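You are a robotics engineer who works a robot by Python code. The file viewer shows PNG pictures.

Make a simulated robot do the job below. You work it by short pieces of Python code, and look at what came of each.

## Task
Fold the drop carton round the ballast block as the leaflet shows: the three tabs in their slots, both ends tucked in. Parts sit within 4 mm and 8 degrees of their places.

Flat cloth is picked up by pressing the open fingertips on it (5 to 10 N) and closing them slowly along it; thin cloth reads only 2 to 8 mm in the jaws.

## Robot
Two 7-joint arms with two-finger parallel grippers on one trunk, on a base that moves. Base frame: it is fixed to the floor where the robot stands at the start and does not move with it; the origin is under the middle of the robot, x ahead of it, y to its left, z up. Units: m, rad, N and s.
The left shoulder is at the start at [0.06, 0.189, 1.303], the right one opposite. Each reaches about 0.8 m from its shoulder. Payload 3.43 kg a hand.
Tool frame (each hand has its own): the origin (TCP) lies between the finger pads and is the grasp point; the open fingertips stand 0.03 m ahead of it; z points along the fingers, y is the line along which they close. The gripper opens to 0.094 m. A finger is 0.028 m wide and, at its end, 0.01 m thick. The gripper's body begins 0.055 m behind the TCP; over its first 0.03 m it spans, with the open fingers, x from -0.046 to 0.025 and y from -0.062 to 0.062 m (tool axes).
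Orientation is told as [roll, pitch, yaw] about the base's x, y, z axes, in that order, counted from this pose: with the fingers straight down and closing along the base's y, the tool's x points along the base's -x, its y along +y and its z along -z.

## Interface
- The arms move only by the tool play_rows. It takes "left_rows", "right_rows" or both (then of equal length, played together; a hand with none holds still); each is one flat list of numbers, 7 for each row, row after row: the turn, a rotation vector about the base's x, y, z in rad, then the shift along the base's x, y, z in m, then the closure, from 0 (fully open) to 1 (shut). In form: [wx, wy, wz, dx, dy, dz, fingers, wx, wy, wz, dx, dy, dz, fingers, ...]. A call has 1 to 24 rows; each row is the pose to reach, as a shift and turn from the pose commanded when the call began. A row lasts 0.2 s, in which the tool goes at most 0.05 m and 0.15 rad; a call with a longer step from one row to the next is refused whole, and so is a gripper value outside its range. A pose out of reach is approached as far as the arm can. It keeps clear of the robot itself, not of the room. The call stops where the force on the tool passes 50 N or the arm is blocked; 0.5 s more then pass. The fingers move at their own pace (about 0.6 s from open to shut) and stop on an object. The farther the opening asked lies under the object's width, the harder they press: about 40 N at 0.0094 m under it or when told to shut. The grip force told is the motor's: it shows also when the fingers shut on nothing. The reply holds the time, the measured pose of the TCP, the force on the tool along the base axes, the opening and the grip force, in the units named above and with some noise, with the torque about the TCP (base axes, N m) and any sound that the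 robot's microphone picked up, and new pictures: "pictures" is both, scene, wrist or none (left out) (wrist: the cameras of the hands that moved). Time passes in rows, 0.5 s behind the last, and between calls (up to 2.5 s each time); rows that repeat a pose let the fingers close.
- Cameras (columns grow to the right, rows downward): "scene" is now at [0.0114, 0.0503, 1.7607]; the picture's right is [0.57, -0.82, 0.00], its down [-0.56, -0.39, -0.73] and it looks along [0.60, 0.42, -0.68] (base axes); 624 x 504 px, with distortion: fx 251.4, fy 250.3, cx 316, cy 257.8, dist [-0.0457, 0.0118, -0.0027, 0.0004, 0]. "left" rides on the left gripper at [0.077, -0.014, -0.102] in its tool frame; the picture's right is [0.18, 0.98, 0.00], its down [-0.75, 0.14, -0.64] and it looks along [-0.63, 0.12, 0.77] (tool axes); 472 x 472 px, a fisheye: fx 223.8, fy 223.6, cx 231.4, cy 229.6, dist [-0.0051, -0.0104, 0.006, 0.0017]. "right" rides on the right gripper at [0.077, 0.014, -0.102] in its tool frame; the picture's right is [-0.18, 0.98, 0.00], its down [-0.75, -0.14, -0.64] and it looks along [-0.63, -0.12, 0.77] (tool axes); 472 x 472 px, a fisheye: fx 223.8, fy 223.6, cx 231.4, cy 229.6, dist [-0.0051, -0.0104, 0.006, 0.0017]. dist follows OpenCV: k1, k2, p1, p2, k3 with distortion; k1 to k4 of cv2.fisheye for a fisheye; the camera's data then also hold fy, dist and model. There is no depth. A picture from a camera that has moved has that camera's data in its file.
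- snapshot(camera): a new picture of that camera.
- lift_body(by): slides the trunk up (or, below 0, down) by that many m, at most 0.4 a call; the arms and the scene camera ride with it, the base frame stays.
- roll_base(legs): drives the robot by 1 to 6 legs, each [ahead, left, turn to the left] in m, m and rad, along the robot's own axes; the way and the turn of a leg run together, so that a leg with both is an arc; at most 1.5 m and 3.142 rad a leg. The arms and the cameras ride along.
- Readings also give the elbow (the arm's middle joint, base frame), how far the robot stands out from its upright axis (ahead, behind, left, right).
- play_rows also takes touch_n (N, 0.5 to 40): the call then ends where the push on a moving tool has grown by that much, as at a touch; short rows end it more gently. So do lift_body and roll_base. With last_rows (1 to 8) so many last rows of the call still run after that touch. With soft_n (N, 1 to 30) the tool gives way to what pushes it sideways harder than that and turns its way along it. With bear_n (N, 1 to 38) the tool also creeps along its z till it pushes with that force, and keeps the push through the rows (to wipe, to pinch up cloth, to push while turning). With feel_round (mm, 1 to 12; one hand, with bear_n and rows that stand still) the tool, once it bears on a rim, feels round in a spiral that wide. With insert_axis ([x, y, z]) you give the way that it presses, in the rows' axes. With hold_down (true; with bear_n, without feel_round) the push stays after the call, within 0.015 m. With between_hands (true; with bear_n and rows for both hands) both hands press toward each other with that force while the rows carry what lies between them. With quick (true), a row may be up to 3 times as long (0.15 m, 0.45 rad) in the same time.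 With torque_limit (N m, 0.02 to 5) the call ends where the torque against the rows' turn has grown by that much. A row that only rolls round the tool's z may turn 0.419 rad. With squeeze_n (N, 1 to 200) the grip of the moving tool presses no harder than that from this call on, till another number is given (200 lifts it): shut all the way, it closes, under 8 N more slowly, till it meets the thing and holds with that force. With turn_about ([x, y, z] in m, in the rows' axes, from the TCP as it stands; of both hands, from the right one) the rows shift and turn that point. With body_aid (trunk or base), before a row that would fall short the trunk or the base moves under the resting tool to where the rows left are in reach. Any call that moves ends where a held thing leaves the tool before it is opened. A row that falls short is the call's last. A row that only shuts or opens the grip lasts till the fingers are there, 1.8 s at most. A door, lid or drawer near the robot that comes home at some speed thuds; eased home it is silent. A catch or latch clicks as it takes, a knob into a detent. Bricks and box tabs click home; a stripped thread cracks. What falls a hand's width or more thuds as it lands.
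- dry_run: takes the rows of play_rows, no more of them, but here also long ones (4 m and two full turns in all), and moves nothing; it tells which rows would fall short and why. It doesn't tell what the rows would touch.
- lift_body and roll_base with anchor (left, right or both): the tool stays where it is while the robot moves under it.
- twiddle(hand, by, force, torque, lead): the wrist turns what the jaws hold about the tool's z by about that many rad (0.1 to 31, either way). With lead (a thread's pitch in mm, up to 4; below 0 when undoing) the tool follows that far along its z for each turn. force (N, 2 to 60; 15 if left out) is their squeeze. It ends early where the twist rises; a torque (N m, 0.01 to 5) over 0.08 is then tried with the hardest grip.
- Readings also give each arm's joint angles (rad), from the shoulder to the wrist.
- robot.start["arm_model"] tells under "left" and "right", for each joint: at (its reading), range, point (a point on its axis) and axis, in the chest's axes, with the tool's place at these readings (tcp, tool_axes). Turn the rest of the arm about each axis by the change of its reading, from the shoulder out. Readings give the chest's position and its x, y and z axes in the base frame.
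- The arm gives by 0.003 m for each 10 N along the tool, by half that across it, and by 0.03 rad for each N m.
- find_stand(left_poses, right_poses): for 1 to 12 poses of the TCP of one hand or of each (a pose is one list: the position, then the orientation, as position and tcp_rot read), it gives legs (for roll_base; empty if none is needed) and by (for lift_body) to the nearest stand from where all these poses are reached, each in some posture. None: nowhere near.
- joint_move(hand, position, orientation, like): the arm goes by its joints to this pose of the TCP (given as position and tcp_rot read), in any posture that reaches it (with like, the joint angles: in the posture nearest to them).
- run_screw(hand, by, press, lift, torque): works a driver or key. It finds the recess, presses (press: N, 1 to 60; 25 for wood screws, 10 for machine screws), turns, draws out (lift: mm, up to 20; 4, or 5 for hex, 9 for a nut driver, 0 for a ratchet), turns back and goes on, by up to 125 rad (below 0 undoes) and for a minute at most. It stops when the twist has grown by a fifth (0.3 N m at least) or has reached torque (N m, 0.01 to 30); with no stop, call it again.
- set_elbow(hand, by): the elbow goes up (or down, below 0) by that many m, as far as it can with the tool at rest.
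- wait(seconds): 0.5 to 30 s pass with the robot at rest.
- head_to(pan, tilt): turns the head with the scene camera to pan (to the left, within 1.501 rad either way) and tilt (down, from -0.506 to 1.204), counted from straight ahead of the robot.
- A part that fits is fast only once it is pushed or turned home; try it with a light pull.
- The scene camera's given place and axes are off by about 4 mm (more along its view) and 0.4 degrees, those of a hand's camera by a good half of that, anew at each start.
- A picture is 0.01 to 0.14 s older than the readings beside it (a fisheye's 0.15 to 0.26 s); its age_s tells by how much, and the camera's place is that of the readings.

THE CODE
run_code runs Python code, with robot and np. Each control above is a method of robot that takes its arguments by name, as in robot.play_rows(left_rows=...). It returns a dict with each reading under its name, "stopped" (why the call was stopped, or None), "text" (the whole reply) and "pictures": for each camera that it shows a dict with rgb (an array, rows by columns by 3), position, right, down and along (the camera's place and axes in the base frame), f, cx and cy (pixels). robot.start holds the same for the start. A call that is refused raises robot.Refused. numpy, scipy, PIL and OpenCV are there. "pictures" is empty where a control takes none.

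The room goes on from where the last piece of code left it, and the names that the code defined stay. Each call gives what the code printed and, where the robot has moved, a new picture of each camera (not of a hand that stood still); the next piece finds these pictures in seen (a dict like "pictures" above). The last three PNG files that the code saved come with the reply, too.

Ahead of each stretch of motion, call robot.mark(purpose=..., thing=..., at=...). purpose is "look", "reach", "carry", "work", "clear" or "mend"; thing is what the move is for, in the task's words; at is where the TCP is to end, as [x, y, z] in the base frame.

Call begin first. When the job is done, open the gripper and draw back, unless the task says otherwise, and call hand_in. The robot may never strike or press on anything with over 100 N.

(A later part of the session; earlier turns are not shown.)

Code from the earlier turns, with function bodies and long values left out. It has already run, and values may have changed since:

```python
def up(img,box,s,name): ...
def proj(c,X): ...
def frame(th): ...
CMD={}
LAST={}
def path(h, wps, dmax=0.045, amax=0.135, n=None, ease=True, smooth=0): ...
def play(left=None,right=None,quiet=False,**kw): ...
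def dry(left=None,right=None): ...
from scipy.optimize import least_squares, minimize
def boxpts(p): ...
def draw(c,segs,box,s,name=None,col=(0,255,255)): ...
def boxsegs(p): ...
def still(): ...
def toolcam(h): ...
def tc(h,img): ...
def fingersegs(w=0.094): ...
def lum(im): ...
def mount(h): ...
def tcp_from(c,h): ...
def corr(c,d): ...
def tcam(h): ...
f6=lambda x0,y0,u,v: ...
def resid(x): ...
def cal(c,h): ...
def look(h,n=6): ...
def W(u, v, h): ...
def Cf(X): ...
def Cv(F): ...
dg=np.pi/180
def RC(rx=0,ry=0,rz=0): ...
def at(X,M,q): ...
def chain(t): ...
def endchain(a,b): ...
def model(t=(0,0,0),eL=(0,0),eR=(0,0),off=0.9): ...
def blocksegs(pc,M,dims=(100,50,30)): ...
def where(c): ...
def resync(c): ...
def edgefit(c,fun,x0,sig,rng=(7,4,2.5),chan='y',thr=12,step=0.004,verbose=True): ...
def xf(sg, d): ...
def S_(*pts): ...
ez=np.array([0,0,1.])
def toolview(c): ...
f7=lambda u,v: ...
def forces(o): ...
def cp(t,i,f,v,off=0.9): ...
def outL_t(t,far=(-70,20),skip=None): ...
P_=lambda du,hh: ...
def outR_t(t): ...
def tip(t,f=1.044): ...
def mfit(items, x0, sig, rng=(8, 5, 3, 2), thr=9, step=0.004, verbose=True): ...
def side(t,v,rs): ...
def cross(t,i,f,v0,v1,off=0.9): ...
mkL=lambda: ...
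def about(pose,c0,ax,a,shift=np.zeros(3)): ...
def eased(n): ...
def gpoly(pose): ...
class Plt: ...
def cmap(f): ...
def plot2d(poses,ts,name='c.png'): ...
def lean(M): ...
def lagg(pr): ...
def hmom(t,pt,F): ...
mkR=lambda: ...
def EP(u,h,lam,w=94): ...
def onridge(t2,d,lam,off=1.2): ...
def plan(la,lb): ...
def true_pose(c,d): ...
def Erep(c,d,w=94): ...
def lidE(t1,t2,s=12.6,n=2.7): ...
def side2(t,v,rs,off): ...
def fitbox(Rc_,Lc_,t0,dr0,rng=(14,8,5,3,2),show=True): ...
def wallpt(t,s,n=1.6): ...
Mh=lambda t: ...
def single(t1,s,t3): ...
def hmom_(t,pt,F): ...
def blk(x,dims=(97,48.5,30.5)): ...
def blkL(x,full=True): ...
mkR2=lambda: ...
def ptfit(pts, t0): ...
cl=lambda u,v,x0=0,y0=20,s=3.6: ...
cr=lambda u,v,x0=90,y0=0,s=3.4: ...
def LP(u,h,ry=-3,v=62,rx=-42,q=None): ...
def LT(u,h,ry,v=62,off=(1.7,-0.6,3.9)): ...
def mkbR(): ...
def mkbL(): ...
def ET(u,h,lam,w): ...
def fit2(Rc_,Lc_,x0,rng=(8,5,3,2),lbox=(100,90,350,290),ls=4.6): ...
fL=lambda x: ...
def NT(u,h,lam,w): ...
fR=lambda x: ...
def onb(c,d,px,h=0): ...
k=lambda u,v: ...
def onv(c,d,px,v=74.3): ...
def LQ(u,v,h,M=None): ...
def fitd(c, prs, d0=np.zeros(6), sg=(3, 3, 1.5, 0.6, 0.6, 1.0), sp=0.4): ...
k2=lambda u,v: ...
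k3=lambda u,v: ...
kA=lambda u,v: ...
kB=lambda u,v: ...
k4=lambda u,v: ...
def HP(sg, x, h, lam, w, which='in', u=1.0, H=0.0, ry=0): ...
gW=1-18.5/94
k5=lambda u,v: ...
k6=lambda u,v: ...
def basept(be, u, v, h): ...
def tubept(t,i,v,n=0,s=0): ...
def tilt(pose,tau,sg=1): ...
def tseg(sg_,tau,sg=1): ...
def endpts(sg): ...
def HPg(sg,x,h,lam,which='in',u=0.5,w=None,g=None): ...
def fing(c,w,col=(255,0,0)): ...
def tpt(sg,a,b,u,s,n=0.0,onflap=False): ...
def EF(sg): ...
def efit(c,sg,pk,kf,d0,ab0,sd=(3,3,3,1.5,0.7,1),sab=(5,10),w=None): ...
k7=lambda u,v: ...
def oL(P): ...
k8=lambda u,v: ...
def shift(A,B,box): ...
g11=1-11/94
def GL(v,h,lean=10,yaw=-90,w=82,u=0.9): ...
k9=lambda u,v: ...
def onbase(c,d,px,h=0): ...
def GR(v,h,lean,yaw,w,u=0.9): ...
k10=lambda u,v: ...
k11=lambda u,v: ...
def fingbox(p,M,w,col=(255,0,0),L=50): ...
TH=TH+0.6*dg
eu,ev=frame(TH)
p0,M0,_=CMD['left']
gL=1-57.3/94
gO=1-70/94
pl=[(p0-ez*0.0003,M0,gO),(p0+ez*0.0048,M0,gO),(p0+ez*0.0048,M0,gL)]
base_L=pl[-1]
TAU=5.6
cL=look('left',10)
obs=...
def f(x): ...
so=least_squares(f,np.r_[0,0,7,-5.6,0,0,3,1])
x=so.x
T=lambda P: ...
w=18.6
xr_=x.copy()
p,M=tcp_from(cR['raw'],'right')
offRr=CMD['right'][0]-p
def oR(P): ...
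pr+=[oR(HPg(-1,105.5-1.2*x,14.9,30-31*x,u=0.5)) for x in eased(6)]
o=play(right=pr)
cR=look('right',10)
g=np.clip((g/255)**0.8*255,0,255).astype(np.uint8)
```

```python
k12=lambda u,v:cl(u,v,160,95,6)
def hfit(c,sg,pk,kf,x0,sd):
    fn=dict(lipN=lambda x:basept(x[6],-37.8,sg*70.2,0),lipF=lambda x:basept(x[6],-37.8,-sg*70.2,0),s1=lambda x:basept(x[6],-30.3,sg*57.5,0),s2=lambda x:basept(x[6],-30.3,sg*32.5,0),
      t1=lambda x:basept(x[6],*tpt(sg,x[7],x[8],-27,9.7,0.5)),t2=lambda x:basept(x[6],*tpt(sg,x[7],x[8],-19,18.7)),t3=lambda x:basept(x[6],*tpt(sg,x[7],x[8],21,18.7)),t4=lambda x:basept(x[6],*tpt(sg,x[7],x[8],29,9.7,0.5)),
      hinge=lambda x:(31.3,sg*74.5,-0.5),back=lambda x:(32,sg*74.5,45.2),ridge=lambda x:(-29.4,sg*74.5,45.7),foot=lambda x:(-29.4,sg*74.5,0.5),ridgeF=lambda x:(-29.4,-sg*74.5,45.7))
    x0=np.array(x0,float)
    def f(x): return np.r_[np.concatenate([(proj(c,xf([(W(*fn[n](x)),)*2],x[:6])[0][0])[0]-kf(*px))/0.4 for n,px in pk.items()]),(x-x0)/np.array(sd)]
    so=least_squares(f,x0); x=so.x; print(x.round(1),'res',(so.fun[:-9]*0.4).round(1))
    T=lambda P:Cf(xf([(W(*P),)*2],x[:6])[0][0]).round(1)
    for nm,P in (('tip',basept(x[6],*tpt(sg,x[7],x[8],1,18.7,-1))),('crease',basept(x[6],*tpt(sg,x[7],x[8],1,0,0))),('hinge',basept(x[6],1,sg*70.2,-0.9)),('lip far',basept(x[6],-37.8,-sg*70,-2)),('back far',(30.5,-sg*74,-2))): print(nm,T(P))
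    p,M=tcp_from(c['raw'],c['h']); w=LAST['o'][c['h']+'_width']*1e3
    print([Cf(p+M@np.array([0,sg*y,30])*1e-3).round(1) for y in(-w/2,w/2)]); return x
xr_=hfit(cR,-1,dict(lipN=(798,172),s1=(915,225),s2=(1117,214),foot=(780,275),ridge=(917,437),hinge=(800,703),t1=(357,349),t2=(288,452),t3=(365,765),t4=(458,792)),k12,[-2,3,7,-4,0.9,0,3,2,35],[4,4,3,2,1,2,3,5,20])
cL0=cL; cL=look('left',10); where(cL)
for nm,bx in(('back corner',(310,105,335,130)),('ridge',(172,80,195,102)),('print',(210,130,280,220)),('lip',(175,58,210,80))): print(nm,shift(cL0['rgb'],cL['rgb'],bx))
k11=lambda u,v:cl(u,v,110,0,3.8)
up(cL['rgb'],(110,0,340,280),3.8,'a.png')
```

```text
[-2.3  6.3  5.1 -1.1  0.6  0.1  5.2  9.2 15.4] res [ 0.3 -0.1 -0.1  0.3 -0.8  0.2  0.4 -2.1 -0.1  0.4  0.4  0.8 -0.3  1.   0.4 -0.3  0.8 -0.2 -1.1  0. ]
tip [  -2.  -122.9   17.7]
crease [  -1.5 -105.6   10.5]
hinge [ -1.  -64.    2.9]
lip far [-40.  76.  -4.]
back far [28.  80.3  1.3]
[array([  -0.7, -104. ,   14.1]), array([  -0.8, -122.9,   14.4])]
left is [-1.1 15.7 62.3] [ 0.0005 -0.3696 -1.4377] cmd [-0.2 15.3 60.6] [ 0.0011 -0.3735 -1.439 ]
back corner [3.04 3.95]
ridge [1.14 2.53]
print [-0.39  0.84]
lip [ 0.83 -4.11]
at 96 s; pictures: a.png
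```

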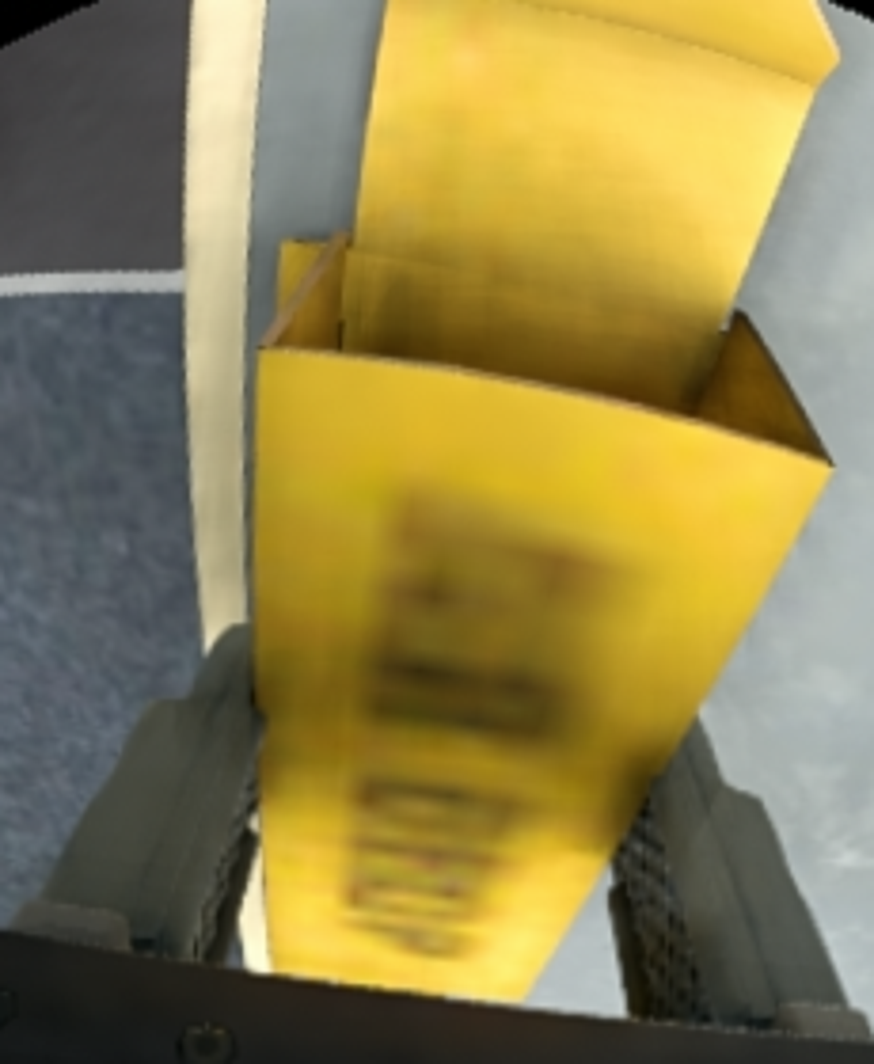

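```python
p,M=tcp_from(cR['raw'],'right'); offRr=CMD['right'][0]-p; print(Cf(CMD['right'][0])-Cf(p))
sch=[(122.7,13.2,-1,18.6,.2),(122.5,11.2,-1,18.6,.5),(122.0,9.8,0,18.6,.75),(120.0,9.6,1,18.6,.9),(117.2,9.2,2.5,18.6,1),(113.5,8.2,4,11,1),(110.3,7.4,5,11,1),(107.5,7.2,6,11,1),(105.0,7.2,6,11,1)]
pr=[oR(HPg(-1,x,h,lam,'out',u=-0.7,w=w,g=gW if w>15 else g11)) for x,h,lam,w,_ in sch]
L0_=tuple(CMD['left'])
pl=[about(L0_,W(0,10,3),eu,1.3*min(1,f_/0.75),shift=-ez*0.0095*f_) for *_,f_ in sch]
dry(left=pl,right=pr)
robot.mark(purpose='work',thing='drop carton',at=[float(x) for x in pr[-1][0]])
o=play(left=pl,right=pr,touch_n=28); forces(o)
cR=look('right',10); where(cR); cL=look('left',10); where(cL)
draw(cR,xf(model((90,90,90),eR=(0,100)),[-1.5,6,-0.7,0,0,0]),(160,95,350,265),6,'b.png')
g=cR['rgb'].astype(float); g=np.clip((g/255)**0.8*255,0,255).astype(np.uint8)
up(g,(160,95,350,265),6,'c.png')
```

```text
[1.1224 0.0778 1.3933]
every row is in reach
t 98.5 stopped: None
  left p [0.5473 0.2995 0.877 ] rpy [-0.009 -0.349 -1.435] F [-0.5, 2.8, 10.6] M [0.14, 0.6, 0.06] w 0.0611 gf 16.2
  right p [0.5638 0.1814 0.8619] rpy [0.106 0.002 0.141] F [-0.3, -2.6, 0.3] M [-0.05, 0.04, -0.01] w 0.0114 gf 1.1
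  > left joints allow a turn about the tool's z of: [1.047, -6.109]
  > right joints allow a turn about the tool's z of: [5.061, -2.793]
left F [-0.1   2.84 10.6 ] mean None M [0.22 0.57 0.06]
right F [-0.67 -2.53  0.3 ] mean None M [-0.04  0.05 -0.01]
right is [   0.1 -102.7   39.6] [0.1063 0.0032 0.1402] cmd [   0.4 -102.6   39. ] [0.1047 0.     0.1426]
left is [-1.  13.8 54.8] [-0.0115 -0.3468 -1.4332] cmd [-0.2 14.  51.2] [ 0.0008 -0.3508 -1.4389]
at 99 s; pictures: scene, right, left, b.png, c.png
```

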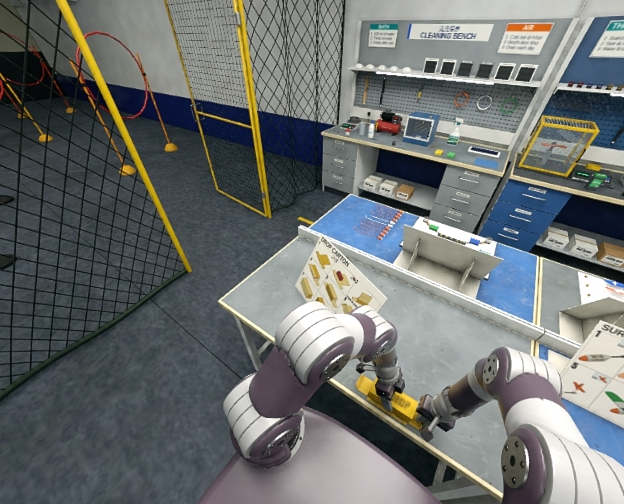

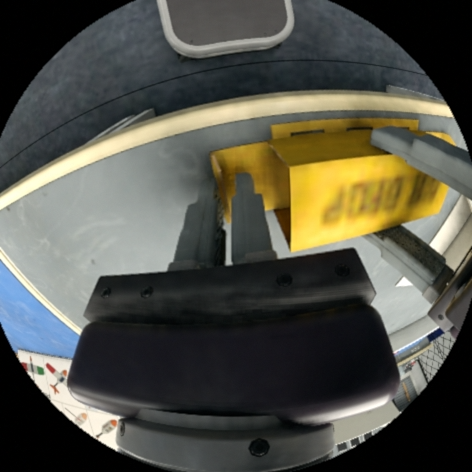

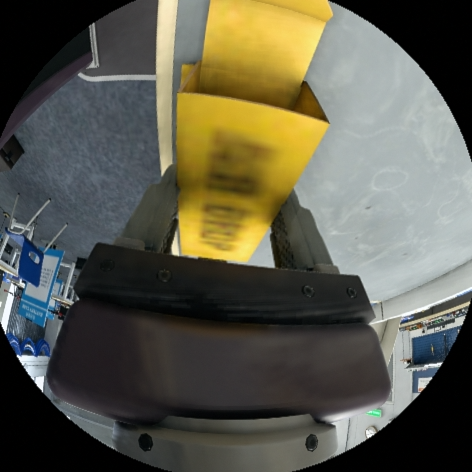

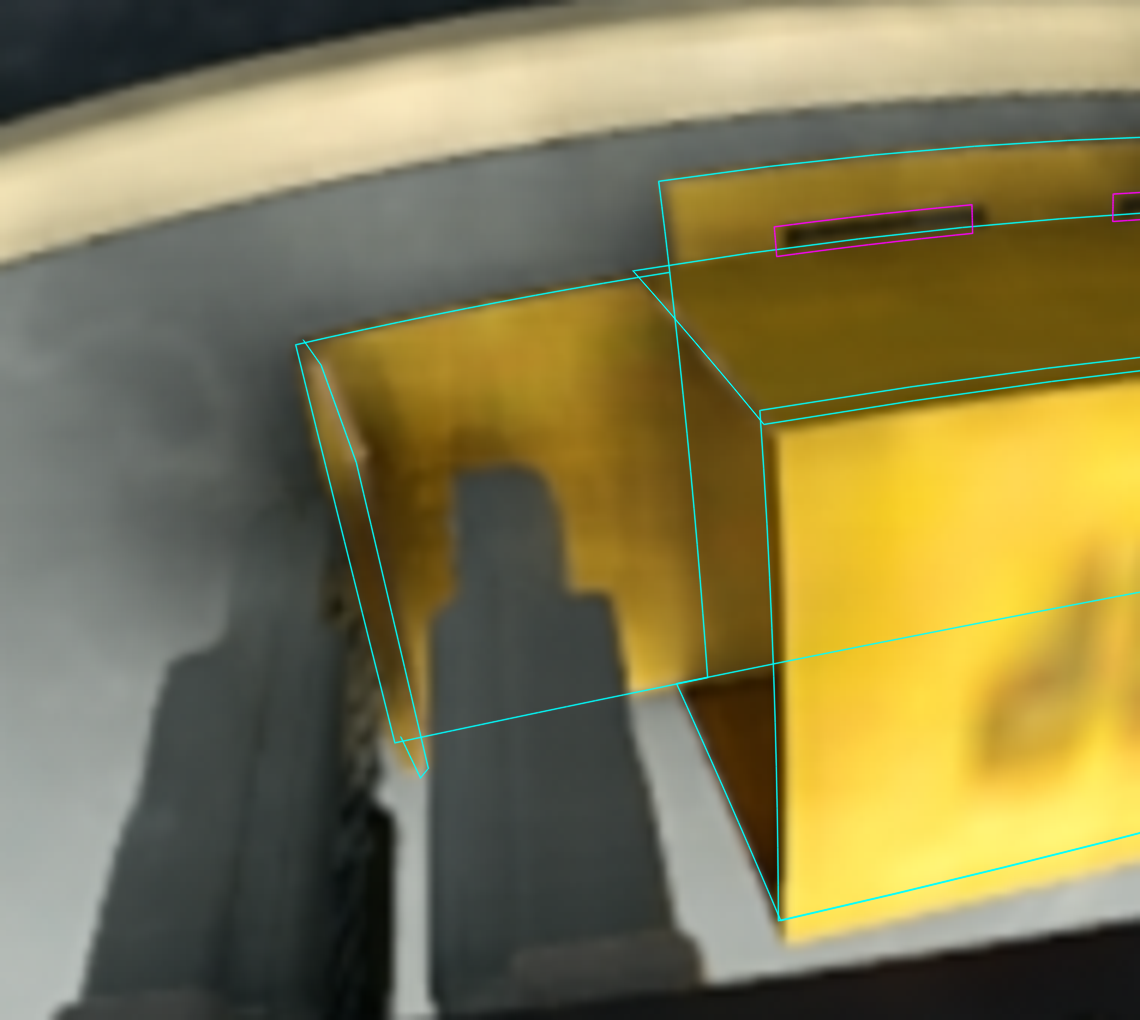

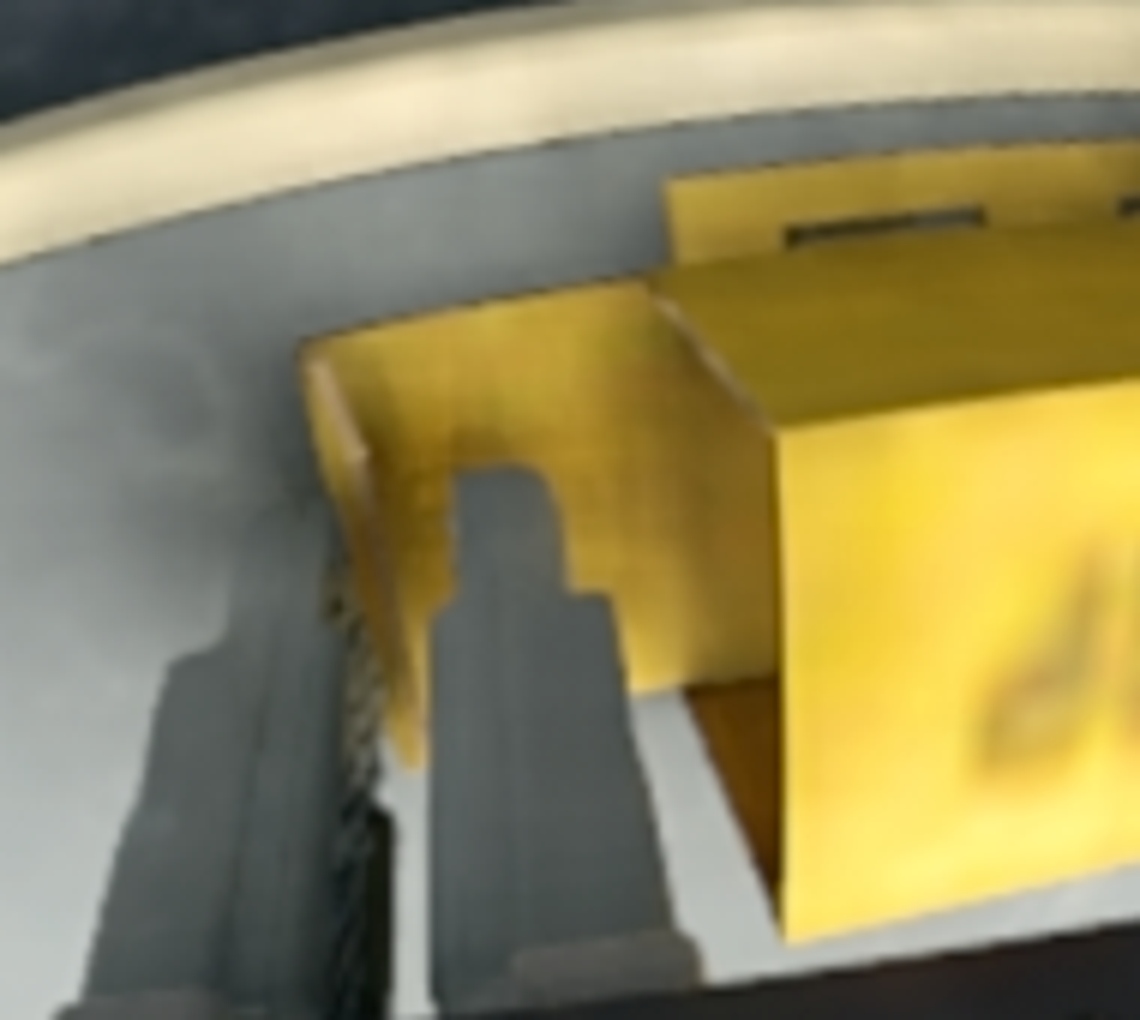

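```python
O=W(-0.8,7.0,0)[:2]
p,M=tcp_from(cR['raw'],'right'); offRr=CMD['right'][0]-p; print(Cf(CMD['right'][0])-Cf(p))
def BK(sg,x,h,lam,u=1.0,w=0,g=1.0):
    P=HP(sg,x,h,lam,w,'back',u); return (P[0],P[1],g)
print(Cf(p+M@np.array([0,15.7,30])*1e-3))
wp=[BK(-1,100,14,6,w=11,g=g11),BK(-1,109,23,7,w=11,g=g11),BK(-1,126,23,8),BK(-1,134,14,8),BK(-1,133,5,8)]
pr=path('right',[oR(w) for w in wp],n=9,smooth=1)
pr=[(p_,M_,g11 if i<4 else 1.0) for i,(p_,M_,g) in enumerate(pr)]
p0,M0,_=CMD['left']; gS=1-61.2/94
dz_=[1.5,3.6,4.4,3.2,1.6,0.2,-1.2,-2.2,-2.8]
pl=[(p0+ez*d_*1e-3,M0,gS) for d_ in dz_]
for p_,M_,g in pr: print((Cf(p_+M_@np.array([0,47*(1-g)+10,30])*1e-3)).round(1))
robot.mark(purpose='mend',thing='drop carton',at=[float(x) for x in pl[-1][0]])
o=play(left=pl,right=pr); forces(o)
cR=look('right',10); where(cR); cL=look('left',10); where(cL)
draw(cR,model((90,90,90),eR=(0,50)),(200,95,390,265),6,'b.png')
g=cR['rgb'].astype(float); g=np.clip((g/255)**0.8*255,0,255).astype(np.uint8)
up(g,(200,95,390,265),6,'c.png')
```

```text
[ 0.3042  0.1573 -0.5957]
[  0.8732 -90.9517  11.4343]
[  1.3 -94.1  11.7]
[  1.3 -99.1  14. ]
[   1.3 -104.7   18. ]
[   1.3 -110.9   21.6]
[   1.3 -122.9   21.3]
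[   1.3 -128.8   18.1]
[   1.3 -132.4   12.7]
[   1.3 -133.2    7.6]
[   1.3 -132.8    4.4]
t 100.7 stopped: None
  left p [0.5483 0.2991 0.8741] rpy [ 0.019 -0.35  -1.443] F [1.8, 1.5, 9.5] M [0.06, -0.28, 0.04] w 0.0634 gf 8.4
  right p [0.5685 0.1464 0.855 ] rpy [ 0.14  -0.001  0.143] F [-0.5, -0.6, -0.6] M [0.03, -0.03, 0.03] w 0.0002 gf 28.9
  > left joints allow a turn about the tool's z of: [1.047, -6.109]
  > right joints allow a turn about the tool's z of: [5.061, -2.618]
left F [1.99 1.23 9.5 ] mean None M [ 0.02 -0.29  0.04]
right F [-0.58 -0.52 -0.6 ] mean None M [ 0.03 -0.03  0.03]
right is [   1.  -147.4   32.3] [0.1405 0.0003 0.1415] cmd [   1.3 -146.9   32.7] [0.1396 0.     0.1426]
left is [ 4.5  6.5 53.5] [ 0.0155 -0.3495 -1.4397] cmd [ 0.6  7.  48.4] [ 0.0008 -0.3508 -1.4389]
at 101 s; pictures: scene, right, b.png, c.png
```

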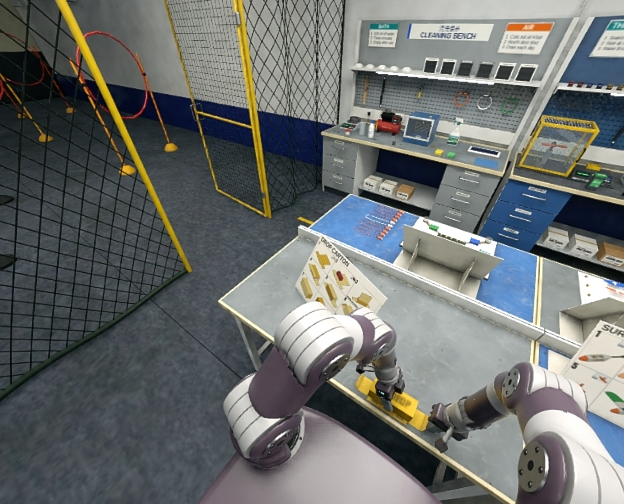

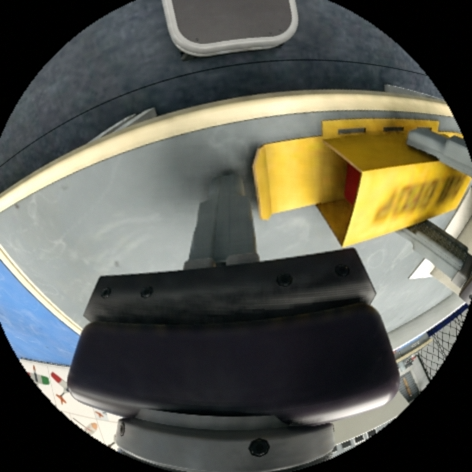

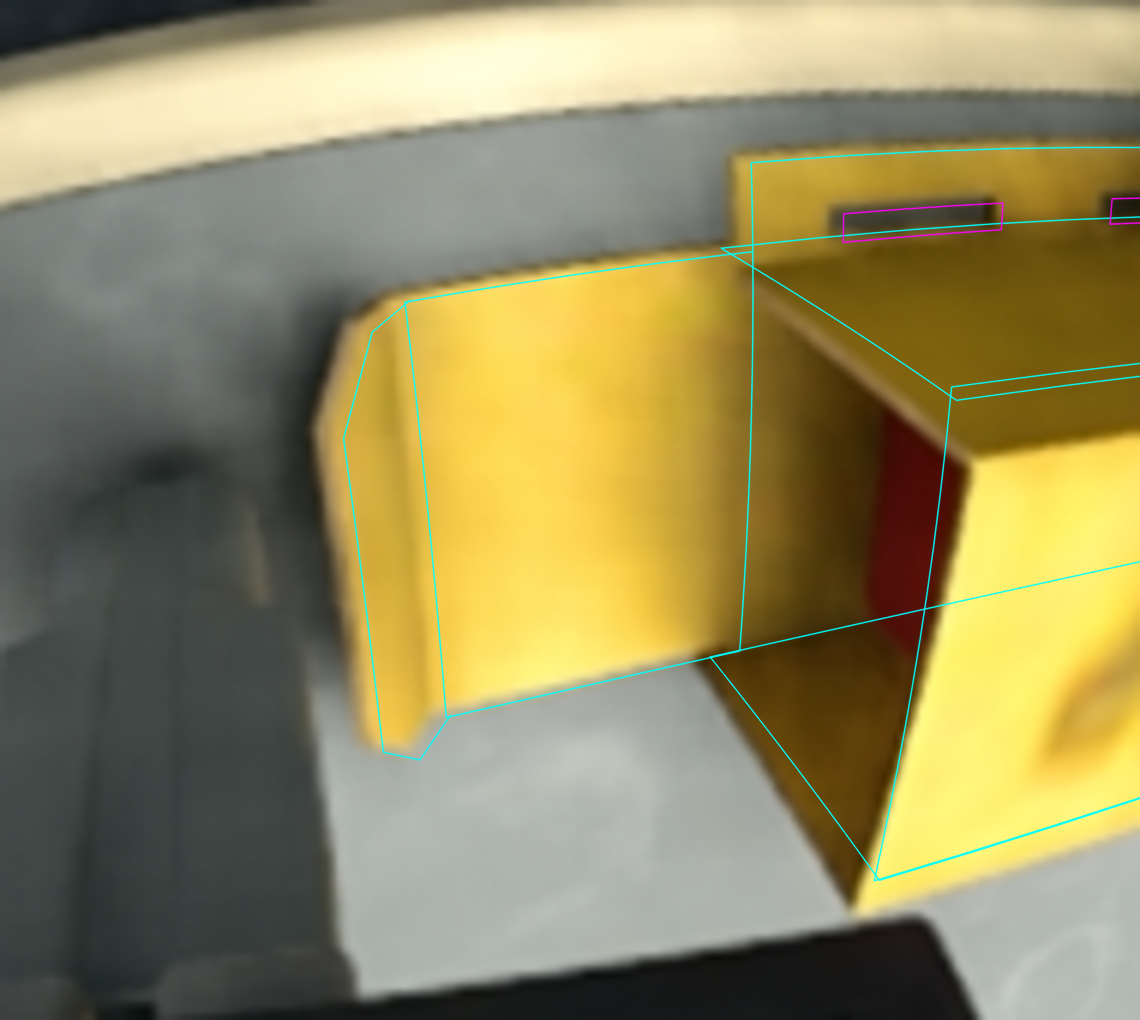

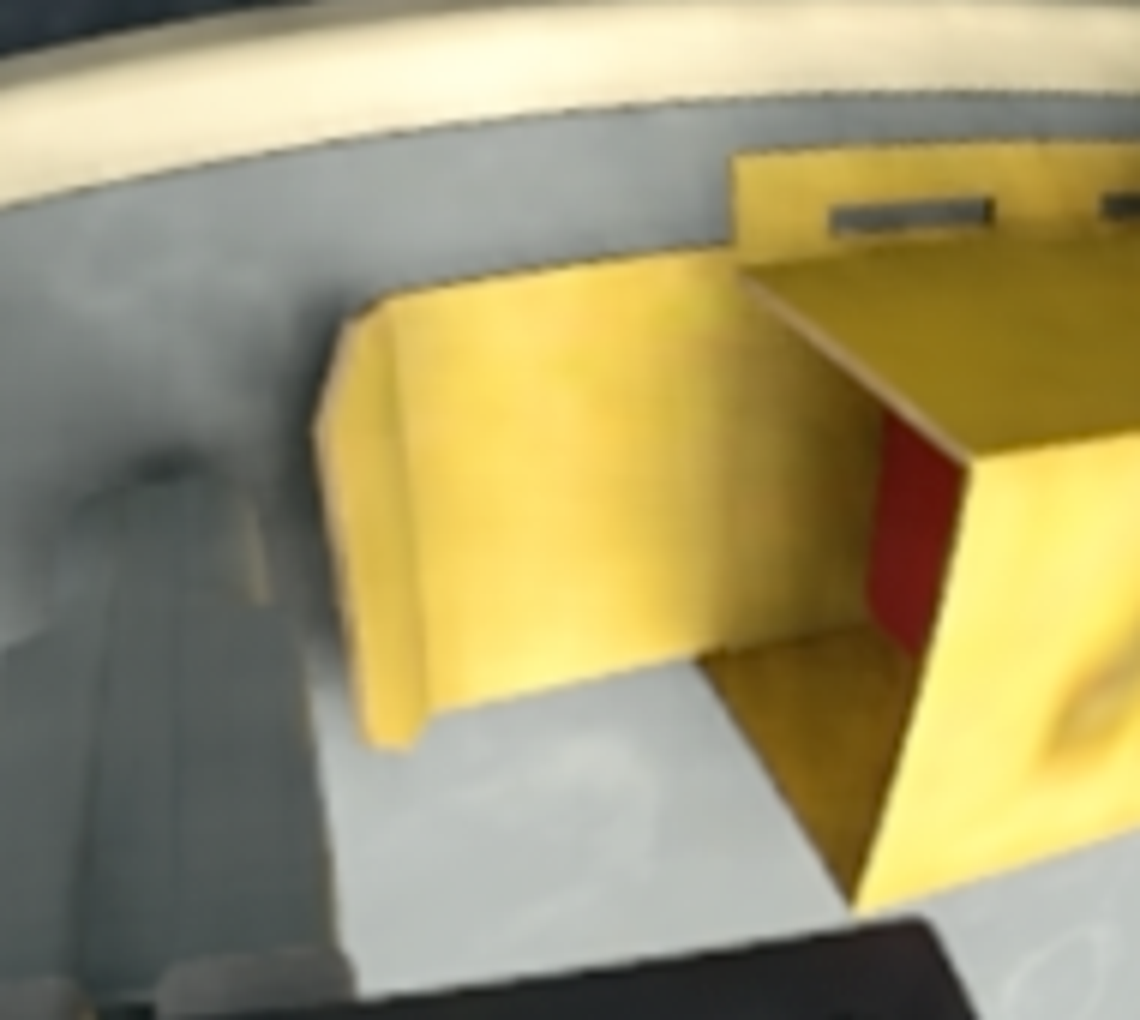

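```python
k13=lambda u,v:cl(u,v,200,95,6)
def cfit(c,sg,pk,kf,x0,sd):
    # x: pose6, back wall, lid, front wall angles (absolute shear/tilt in deg), flap, tongue
    def Q(x):
        h0=np.array([31.3,-0.5]); bk=h0+45.7*np.array([np.sin(x[6]*dg),np.cos(x[6]*dg)])+[0.7,0]
        rd=bk+61.4*np.array([-np.cos(x[7]*dg),np.sin(x[7]*dg)])+[0,0.5]; ft=rd+45.2*np.array([-np.sin(x[8]*dg),-np.cos(x[8]*dg)]); return h0,bk,rd,ft
    P3=lambda q,v:(q[0],v,q[1])
    fn=dict(lipN=lambda x:(-37.8,sg*70.2,0),lipF=lambda x:(-37.8,-sg*70.2,0),s1=lambda x:(-28.7,sg*57.5,-0.3),s2=lambda x:(-28.7,sg*32.5,-0.3),s3=lambda x:(-28.7,sg*12.5,-0.3),
      t1=lambda x:tpt(sg,x[9],x[10],-27,9.7,0),t2=lambda x:tpt(sg,x[9],x[10],-19,18.7),t3=lambda x:tpt(sg,x[9],x[10],21,18.7),t4=lambda x:tpt(sg,x[9],x[10],29,9.7,0),
      c1=lambda x:tpt(sg,x[9],x[10],-27,0,0.5),c2=lambda x:tpt(sg,x[9],x[10],29,0,0.5),f1=lambda x:(-27,sg*70.2,0),
      hinge=lambda x:P3(Q(x)[0],sg*74.5),back=lambda x:P3(Q(x)[1],sg*74.5),ridge=lambda x:P3(Q(x)[2],sg*74.5),foot=lambda x:P3(Q(x)[3],sg*74.5))
    x0=np.array(x0,float)
    def f(x): return np.r_[np.concatenate([(proj(c,xf([(W(*fn[n](x)),)*2],x[:6])[0][0])[0]-kf(*px))/0.4 for n,px in pk.items()]),(x-x0)/np.array(sd)]
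    so=least_squares(f,x0); x=so.x; print('d',x[:6].round(1),'walls',x[6:9].round(1),'a,b',x[9:].round(1),'res',(so.fun[:-11]*0.4).round(1)); print('hinge,back,ridge,foot',np.round(Q(x),1).tolist())
    T=lambda P:Cf(xf([(W(*P),)*2],x[:6])[0][0]).round(1)
    print('tip',T(tpt(sg,x[9],x[10],1,18.7,-1)),'crease',T(tpt(sg,x[9],x[10],1,0,0)),'hinge',T((1,sg*70.2,-0.9)))
    p,M=tcp_from(c['raw'],c['h']); w=LAST['o'][c['h']+'_width']*1e3
    print('finger back edge',Cf(p+M@np.array([0,-sg*(w/2+10),30])*1e-3).round(1)); return x
SD=[4,4,2,0.6,0.6,1.2,4,8,6,4,20]
xr_=cfit(cR,-1,dict(lipN=(733,156),f1=(733,245),s1=(830,220),s2=(995,210),s3=(1102,206),foot=(740,272),ridge=(970,460),back=(855,915),hinge=(692,662),c1=(390,297),c2=(432,716),t1=(352,322),t2=(318,428),t3=(368,745),t4=(408,750)),k13,[0,0,0,0,0,0,0,5,0,0,50],SD)
up(cL['rgb'],(110,0,340,280),3.8,'a.png')
up(g,(330,100,472,260),6,'b.png')
```

```text
d [-0.8 -1.3  0.3  1.1 -0.4  0.1] walls [5.6 7.  2.4] a,b [ 1.3 51. ] res [ 0.2 -0.1  0.7 -0.1 -0.4  0.2 -0.8 -0.  -0.  -0.1 -0.7  0.   0.7 -0.2 -0.9  0.2  1.1  0.2  0.2 -0.5  0.7 -1.1 -0.4  0.5  0.7  0.4 -0.3  0.1 -0.8
  0.6]
hinge,back,ridge,foot [[31.3, -0.5], [36.4, 45.0], [-24.5, 52.9], [-26.4, 7.8]]
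tip [   0.4 -126.3   12.2] crease [   0.4 -113.8   -1.8] hinge [  0.4 -71.5  -1.9]
finger back edge [   1.  -133.2    4. ]
at 101 s; pictures: a.png, b.png
```

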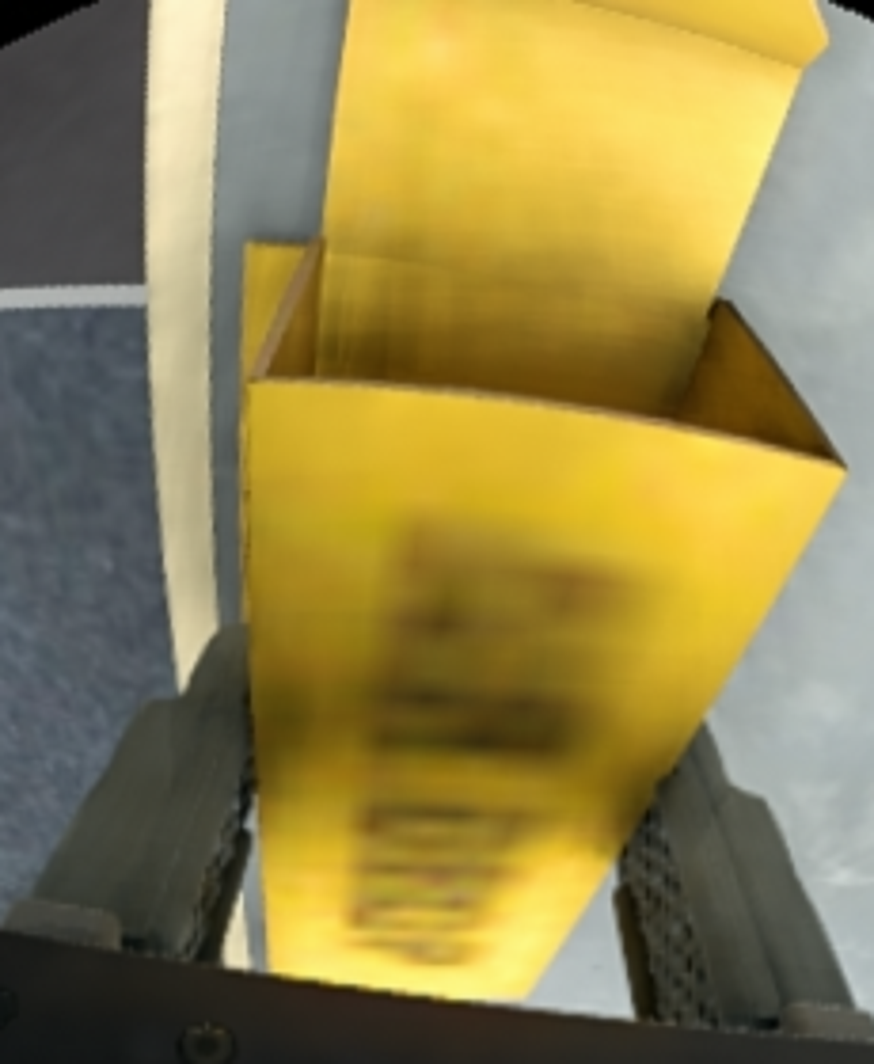

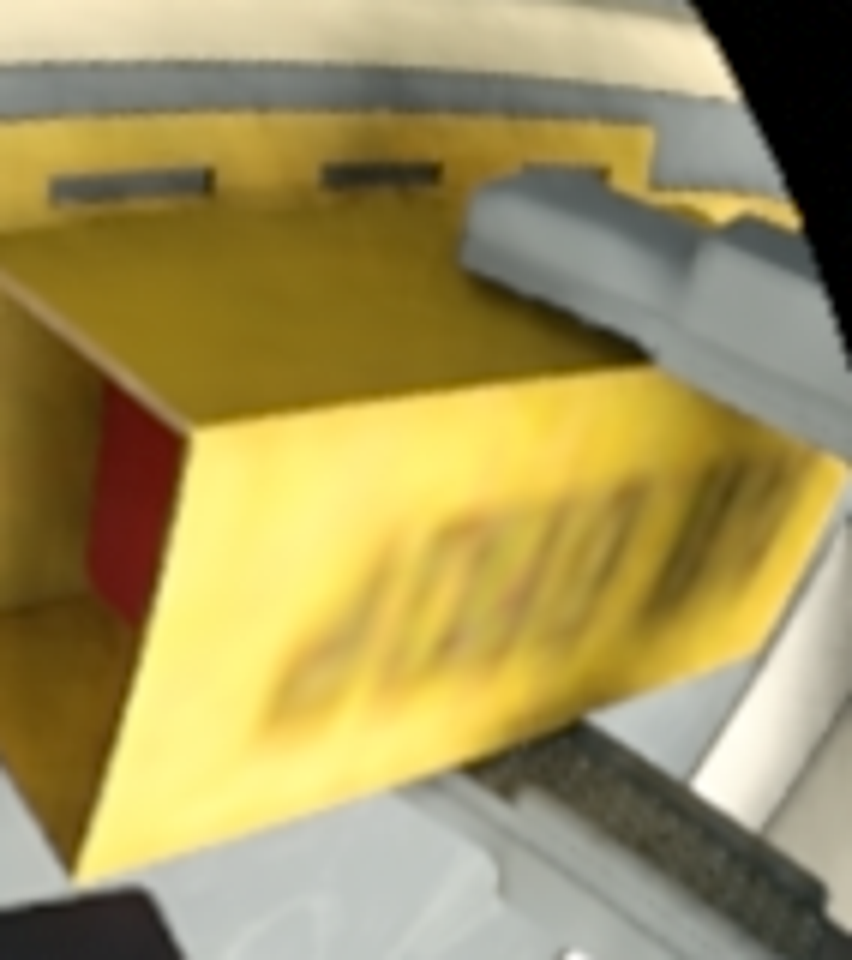

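```python
MR=RC(36,-10); qR=(14,-10,30)
def RQ(u,v,h,M=None):
    M=MR if M is None else M
    return (at(W(u,v,h),M,qR),M,1.0)
pr=path('right',[BK(-1,135,24,12),RQ(-16,-122,56,RC(24,-5)),RQ(-20,-85,66,RC(34,-9)),RQ(-20,-50,58)],n=9,smooth=1)
p0,M0,_=CMD['left']
pl=[(p0+(ez*0.0038-eu*0.0018)*x,M0,gS) for x in eased(5)]
for p_,M_,g in pr: print((Cf(p_+M_@np.array([0,10,30])*1e-3)).round(1),(Cf(p_+M_@np.array(qR)*1e-3)).round(1))
dry(left=pl+[pl[-1]]*4,right=pr)
robot.mark(purpose='mend',thing='drop carton',at=[float(x) for x in pr[-1][0]])
o=play(left=pl,right=pr); forces(o)
cR=look('right',10); where(cR); cL=look('left',10); where(cL)
g=dict(cR); g['rgb']=np.clip((cR['rgb'].astype(float)/255)**0.7*255,0,255).astype(np.uint8)
up(g['rgb'],(130,85,320,255),6,'c.png')
up(cL['rgb'],(150,40,340,160),6,'a.png')
```

```text
[   1.1 -133.3   13.2] [ -12.9 -153.1   10. ]
[   0.4 -129.8   27. ] [ -13.6 -149.3   22.4]
[  -0.3 -121.1   42.4] [ -14.4 -139.9   35.9]
[  -1.5 -109.5   56.2] [ -15.5 -127.7   47.9]
[ -3.  -96.5  66.8] [ -16.9 -113.8   56.7]
[ -4.6 -81.4  73.5] [-18.5 -97.7  61.8]
[ -5.7 -63.4  76.1] [-19.5 -78.7  63. ]
[ -6.1 -46.3  74.2] [-19.9 -61.2  60.6]
[ -6.2 -35.2  71.7] [-20. -50.  58.]
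every row is in reach
t 102.9 stopped: None
  left p [0.546  0.2975 0.8762] rpy [ 0.007 -0.352 -1.441] F [0.1, 1.0, 4.0] M [-0.01, -0.07, 0.03] w 0.0635 gf 8.6
  right p [0.5457 0.2295 0.9118] rpy [ 0.642 -0.142  0.041] F [0.6, -0.4, -0.3] M [0.02, 0.04, 0.01] w 0.0002 gf 28.6
  > left joints allow a turn about the tool's z of: [1.047, -6.109]
  > right joints allow a turn about the tool's z of: [5.061, -1.571]
left F [0.24 0.98 4.  ] mean None M [-0.02 -0.07  0.03]
right F [ 0.54 -0.48 -0.3 ] mean None M [0.03 0.04 0.01]
right is [-11.3 -61.9  88.8] [ 0.6411 -0.1409  0.0431] cmd [-11.4 -60.7  89.7] [ 0.6356 -0.141   0.0393]
left is [ 0.   6.  53.8] [ 0.0059 -0.3499 -1.4374] cmd [-1.2  7.  52.2] [ 0.0008 -0.3508 -1.4389]
at 103 s; pictures: scene, right, left, c.png, a.png
```

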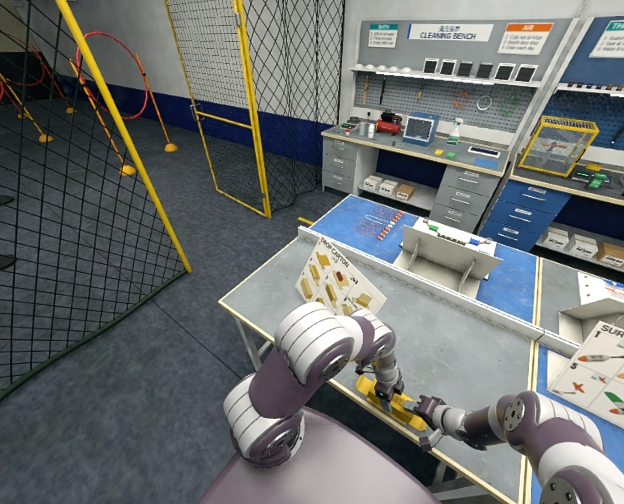

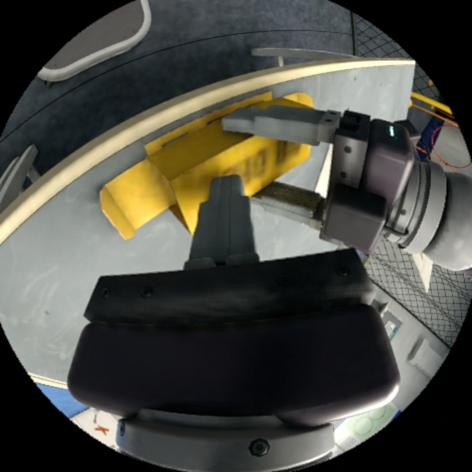

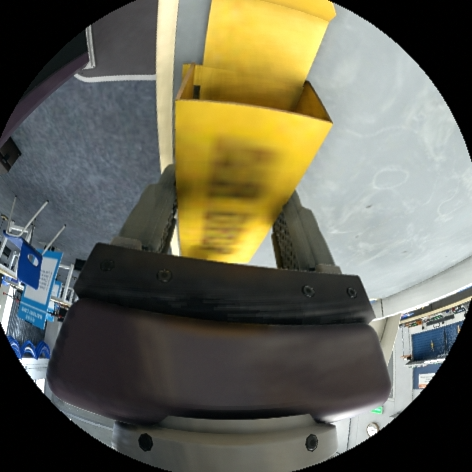

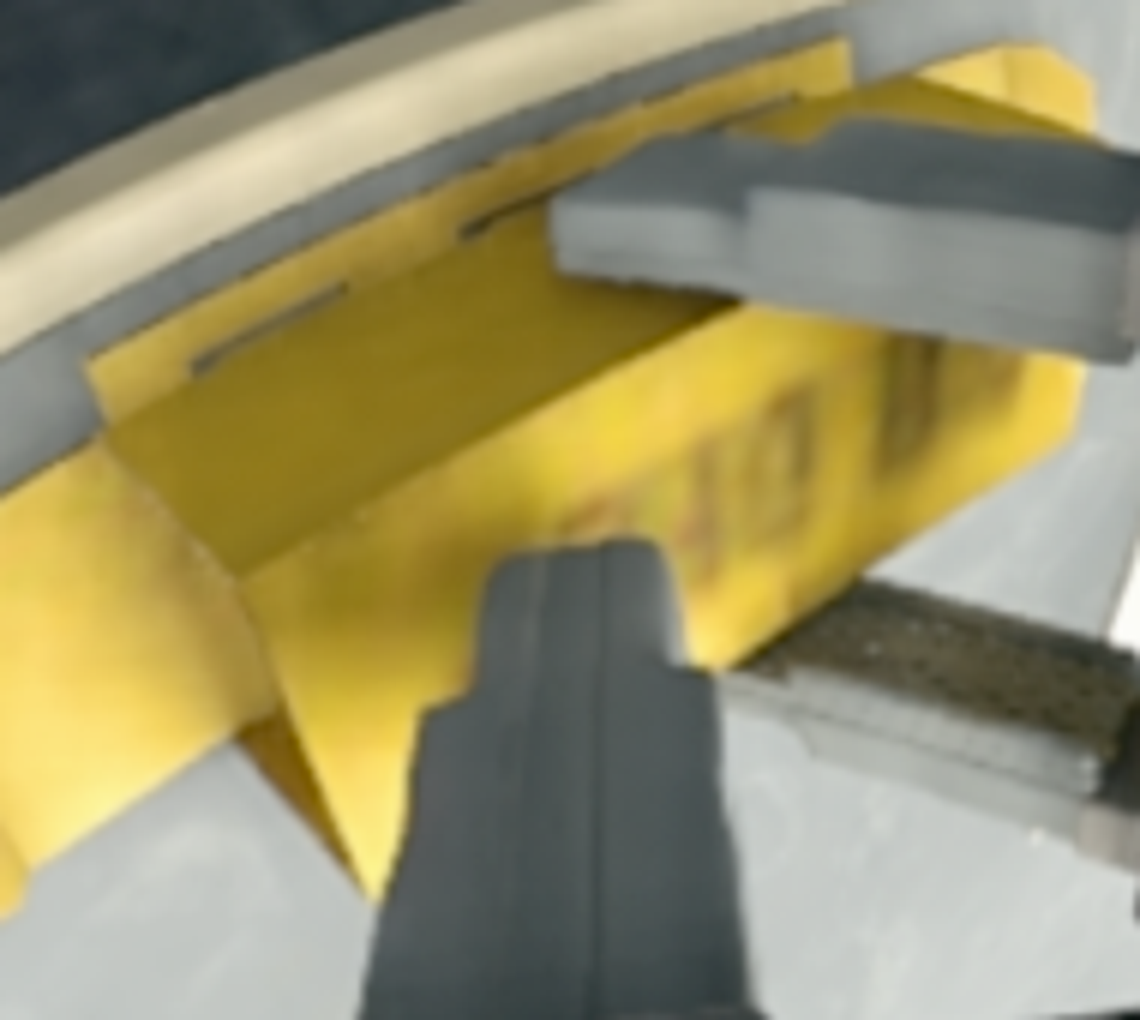

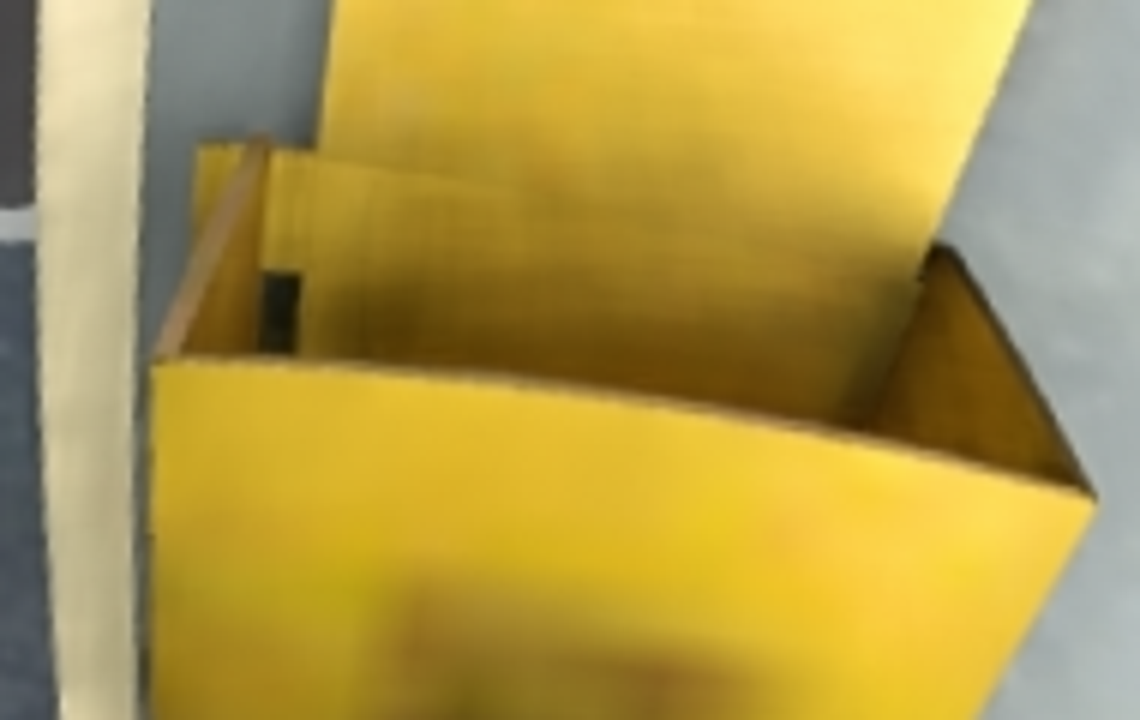

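```python
k14=lambda u,v:cl(u,v,130,85,6); k15=lambda u,v:cl(u,v,150,40,6)
xr_=cfit(cR,-1,dict(lipN=(85,363),lipF=(848,38),s1=(194,374),s2=(348,294),s3=(460,238),foot=(100,437),ridge=(238,583),back=(375,905),hinge=(232,738),c2=(27,872)),k14,[0,0,0,0,0,0,1,7,2,0,50],[4,4,2,0.6,0.6,1.2,4,8,6,2,5])
xl_=cfit(cL,1,dict(lipN=(196,148),f1=(317,153),s1=(280,271),foot=(260,137),ridge=(158,358),back=(1098,497),hinge=(938,243)),k15,[0,0,0,0,0,0,1,7,2,0,50],[4,4,2,0.6,0.6,1.2,4,8,6,2,5])
```

```text
d [-0.9 -0.6 -1.1  0.1  0.4 -0.4] walls [0.1 6.7 2.1] a,b [ 1.5 48.9] res [ 0.3 -0.2  0.1 -0.  -0.4 -0.2 -0.4 -0.1  0.2  0.1 -0.6  0.3  0.4 -0.2 -0.3  0.2 -0.1  0.9  0.8 -0.6]
hinge,back,ridge,foot [[31.3, -0.5], [32.0, 45.2], [-28.9, 52.8], [-30.6, 7.6]]
tip [  -0.7 -125.9   12.6] crease [  -0.7 -113.1   -1.2] hinge [ -0.4 -70.9  -2.2]
finger back edge [ -6.2 -36.2  70.9]
d [-0.9 -2.8 -1.4 -0.4 -0.1 -0.2] walls [1.7 7.2 3.7] a,b [ 0. 50.] res [-0.  -0.3 -0.9  0.5  0.4 -0.3  0.  -0.2  0.1  0.1 -0.2 -0.2  0.5  0.3]
hinge,back,ridge,foot [[31.3, -0.5], [33.3, 45.2], [-27.6, 53.4], [-30.5, 8.3]]
tip [  0.5 122.6  10.5] crease [  0.4 109.7  -3.1] hinge [ 0.3 67.4 -2.8]
finger back edge [-41.6  -3.9  25.4]
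at 103 s; pictures: none, as the robot has not moved
```

```python
p0,M0,g0=CMD['right']
pr=[(p0+(-ez*0.017-eu*0.0005)*x,M0,1.0) for x in np.interp(np.arange(1,8),[0,2,7],[0,0.42,1])]
p1,M1,_=CMD['left']; pl=[(p1+eu*0.0005*min(1,(i+1)/3),M1,gS) for i in range(7)]
robot.mark(purpose='mend',thing='drop carton',at=[float(x) for x in pr[-1][0]])
o=play(left=pl,right=pr); forces(o)
cR=look('right',10); where(cR); cL=look('left',10); where(cL)
g=dict(cR); g['rgb']=np.clip((cR['rgb'].astype(float)/255)**0.7*255,0,255).astype(np.uint8)
up(g['rgb'],(130,85,320,255),6,'c.png')
up(cL['rgb'],(150,40,340,160),6,'a.png')
```

```text
t 104.6 stopped: None
  left p [0.5463 0.2975 0.8761] rpy [ 0.008 -0.352 -1.439] F [2.1, 1.3, 0.4] M [0.06, -0.05, 0.04] w 0.0632 gf 7.4
  right p [0.5441 0.2298 0.8981] rpy [ 0.647 -0.14   0.042] F [-2.6, -2.2, 11.0] M [0.05, 0.2, 0.05] w 0.0002 gf 28.7
  > left joints allow a turn about the tool's z of: [1.047, -6.109]
  > right joints allow a turn about the tool's z of: [5.061, -1.571]
left F [2.26 0.99 0.4 ] mean None M [ 0.05 -0.06  0.04]
right F [-2.89 -1.81 11.  ] mean None M [0.08 0.19 0.05]
right is [-11.2 -60.2  75. ] [ 0.6484 -0.139   0.0409] cmd [-11.9 -60.7  72.7] [ 0.6356 -0.141   0.0393]
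left is [-0.9  6.8 54. ] [ 0.0069 -0.3509 -1.4368] cmd [-0.7  7.  52.2] [ 0.0008 -0.3508 -1.4389]
at 105 s; pictures: scene, right, c.png, a.png
```

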